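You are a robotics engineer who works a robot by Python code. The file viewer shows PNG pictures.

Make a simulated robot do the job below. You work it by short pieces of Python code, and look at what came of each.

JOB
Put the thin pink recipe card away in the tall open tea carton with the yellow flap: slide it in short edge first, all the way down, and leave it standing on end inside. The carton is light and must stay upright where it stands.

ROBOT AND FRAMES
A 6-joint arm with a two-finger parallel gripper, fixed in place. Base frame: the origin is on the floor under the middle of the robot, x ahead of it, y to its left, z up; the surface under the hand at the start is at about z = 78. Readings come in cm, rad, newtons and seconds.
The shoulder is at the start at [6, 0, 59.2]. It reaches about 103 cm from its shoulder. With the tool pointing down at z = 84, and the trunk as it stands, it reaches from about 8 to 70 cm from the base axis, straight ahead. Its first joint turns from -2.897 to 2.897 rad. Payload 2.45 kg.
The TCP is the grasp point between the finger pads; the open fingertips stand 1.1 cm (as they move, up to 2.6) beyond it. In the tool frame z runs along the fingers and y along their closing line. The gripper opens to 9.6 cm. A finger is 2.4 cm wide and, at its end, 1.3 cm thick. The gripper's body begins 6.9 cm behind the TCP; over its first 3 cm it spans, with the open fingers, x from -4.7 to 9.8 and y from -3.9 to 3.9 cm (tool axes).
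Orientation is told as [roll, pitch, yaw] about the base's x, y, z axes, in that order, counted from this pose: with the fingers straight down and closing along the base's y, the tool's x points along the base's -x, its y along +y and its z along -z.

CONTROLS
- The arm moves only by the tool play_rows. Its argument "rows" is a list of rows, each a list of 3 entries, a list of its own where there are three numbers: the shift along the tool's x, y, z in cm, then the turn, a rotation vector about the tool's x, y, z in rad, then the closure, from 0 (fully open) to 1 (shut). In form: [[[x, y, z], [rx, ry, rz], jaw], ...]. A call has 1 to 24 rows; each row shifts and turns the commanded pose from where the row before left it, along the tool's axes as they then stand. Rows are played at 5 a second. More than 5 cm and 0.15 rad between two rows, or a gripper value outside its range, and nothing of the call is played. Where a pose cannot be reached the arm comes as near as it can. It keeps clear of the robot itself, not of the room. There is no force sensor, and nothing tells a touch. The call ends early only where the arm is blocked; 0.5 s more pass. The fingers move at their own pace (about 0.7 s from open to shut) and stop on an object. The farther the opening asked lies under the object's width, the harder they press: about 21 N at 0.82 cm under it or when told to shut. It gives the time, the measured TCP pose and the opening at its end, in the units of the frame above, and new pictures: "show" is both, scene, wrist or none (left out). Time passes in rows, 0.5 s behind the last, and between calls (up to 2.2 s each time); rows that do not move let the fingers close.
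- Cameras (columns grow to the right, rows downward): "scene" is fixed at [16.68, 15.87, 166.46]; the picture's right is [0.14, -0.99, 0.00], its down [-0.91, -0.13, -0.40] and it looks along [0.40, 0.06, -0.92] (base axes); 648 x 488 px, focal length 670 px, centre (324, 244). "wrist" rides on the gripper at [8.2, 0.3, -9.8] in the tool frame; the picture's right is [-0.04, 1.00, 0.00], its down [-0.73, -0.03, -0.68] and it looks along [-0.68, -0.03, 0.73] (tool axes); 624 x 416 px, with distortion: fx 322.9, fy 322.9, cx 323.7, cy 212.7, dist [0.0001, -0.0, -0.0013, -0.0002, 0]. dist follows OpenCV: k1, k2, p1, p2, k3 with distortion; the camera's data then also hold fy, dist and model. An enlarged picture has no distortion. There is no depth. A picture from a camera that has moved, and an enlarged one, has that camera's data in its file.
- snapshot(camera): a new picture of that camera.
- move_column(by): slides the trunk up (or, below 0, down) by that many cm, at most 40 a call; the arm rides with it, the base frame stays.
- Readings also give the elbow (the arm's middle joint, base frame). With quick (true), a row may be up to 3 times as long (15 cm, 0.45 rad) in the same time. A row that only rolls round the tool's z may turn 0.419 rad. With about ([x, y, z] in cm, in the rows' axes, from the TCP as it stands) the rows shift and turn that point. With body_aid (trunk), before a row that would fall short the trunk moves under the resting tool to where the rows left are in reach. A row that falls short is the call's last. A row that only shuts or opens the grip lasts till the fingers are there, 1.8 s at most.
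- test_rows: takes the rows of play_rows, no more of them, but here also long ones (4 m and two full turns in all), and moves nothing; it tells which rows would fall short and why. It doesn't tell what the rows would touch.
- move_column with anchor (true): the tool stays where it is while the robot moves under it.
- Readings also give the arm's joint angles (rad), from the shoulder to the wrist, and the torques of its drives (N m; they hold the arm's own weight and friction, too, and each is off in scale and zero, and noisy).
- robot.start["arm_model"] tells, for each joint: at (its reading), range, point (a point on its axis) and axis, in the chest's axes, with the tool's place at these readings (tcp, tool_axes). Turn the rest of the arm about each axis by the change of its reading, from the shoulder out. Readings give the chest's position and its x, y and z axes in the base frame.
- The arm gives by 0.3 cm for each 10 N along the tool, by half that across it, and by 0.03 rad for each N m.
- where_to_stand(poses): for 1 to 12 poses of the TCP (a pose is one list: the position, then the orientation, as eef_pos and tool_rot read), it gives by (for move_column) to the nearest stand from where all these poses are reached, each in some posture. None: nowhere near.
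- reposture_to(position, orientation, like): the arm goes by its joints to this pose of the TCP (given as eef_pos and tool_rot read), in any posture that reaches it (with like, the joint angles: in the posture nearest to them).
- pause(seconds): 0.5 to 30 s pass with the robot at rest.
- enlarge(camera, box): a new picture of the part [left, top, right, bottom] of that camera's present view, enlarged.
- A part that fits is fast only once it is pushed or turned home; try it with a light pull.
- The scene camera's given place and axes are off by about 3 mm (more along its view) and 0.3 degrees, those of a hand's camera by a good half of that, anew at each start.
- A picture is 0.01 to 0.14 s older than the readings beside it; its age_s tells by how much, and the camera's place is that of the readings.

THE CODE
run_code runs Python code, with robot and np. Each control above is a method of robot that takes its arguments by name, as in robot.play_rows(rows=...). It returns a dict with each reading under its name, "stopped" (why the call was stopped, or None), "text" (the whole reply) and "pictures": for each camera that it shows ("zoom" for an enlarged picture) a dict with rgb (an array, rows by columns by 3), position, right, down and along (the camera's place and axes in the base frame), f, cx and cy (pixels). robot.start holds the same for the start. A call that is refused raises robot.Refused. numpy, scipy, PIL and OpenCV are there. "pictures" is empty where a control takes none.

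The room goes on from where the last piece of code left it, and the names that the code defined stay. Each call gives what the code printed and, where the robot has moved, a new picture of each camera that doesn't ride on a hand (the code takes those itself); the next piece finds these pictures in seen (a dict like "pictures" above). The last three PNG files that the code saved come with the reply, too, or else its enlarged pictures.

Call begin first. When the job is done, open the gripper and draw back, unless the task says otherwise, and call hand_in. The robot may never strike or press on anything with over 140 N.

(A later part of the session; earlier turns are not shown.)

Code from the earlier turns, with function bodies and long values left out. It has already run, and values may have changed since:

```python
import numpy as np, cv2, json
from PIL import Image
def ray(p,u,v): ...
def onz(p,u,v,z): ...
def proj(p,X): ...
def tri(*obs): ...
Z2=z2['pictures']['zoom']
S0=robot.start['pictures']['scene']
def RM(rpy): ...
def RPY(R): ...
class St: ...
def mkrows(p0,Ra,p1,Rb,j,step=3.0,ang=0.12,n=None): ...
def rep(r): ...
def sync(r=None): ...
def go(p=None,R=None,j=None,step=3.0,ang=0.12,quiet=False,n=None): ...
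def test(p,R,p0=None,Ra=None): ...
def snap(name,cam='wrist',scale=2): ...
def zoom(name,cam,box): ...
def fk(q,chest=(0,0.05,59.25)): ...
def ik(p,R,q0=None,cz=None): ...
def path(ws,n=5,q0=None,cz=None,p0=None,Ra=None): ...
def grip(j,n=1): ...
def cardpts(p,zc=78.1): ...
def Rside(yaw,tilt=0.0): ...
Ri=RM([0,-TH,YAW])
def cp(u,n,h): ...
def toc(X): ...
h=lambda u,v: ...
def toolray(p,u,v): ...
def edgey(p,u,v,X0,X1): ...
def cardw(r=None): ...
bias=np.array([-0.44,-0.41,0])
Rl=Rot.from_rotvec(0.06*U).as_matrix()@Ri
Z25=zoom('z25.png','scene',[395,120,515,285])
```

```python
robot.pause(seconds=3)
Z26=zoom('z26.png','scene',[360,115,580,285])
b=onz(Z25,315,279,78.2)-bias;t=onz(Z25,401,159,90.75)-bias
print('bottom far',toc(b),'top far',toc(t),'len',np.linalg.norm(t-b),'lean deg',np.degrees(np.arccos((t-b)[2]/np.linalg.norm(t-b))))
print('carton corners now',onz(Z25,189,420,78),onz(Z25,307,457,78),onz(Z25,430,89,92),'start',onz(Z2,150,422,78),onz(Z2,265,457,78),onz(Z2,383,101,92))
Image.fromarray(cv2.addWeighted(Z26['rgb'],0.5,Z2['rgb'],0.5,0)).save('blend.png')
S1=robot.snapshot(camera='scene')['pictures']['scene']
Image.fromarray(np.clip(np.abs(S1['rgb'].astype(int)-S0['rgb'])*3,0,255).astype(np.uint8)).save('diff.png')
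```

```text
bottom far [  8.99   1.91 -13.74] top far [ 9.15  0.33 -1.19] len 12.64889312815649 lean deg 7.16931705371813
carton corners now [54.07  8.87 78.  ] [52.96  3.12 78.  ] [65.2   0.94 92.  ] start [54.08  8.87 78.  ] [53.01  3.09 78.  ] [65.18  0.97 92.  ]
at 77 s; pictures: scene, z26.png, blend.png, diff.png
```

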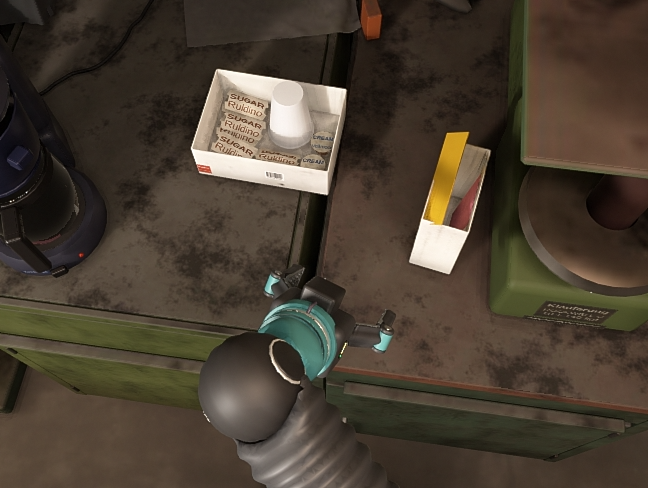

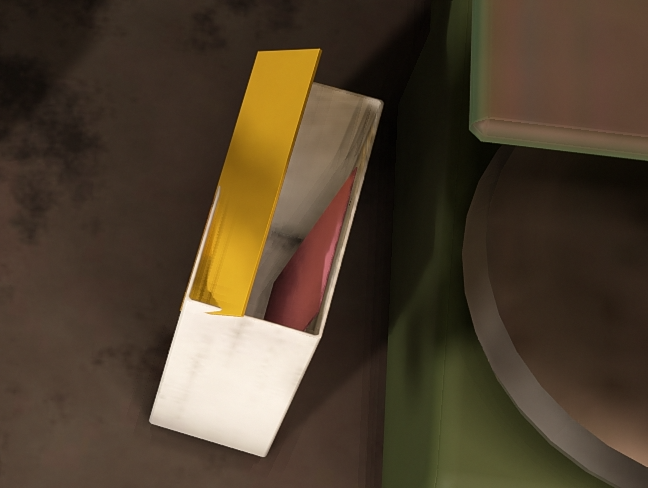

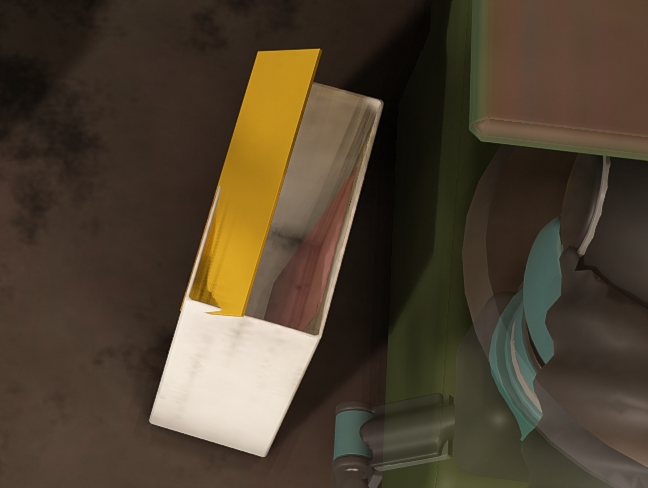

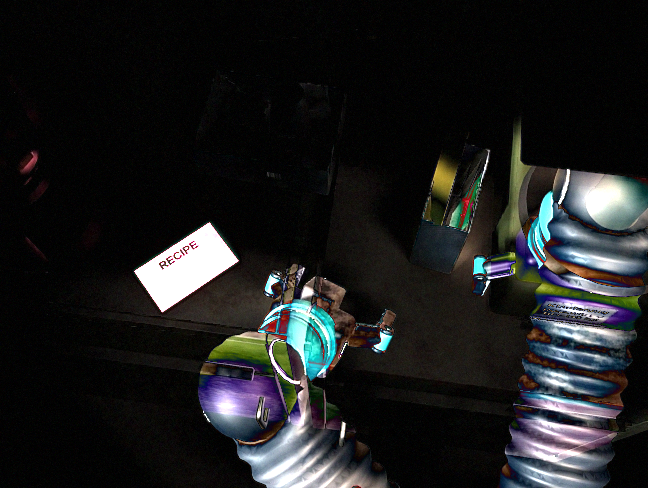

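Request:
hand_in()

```text
Handed in.
```

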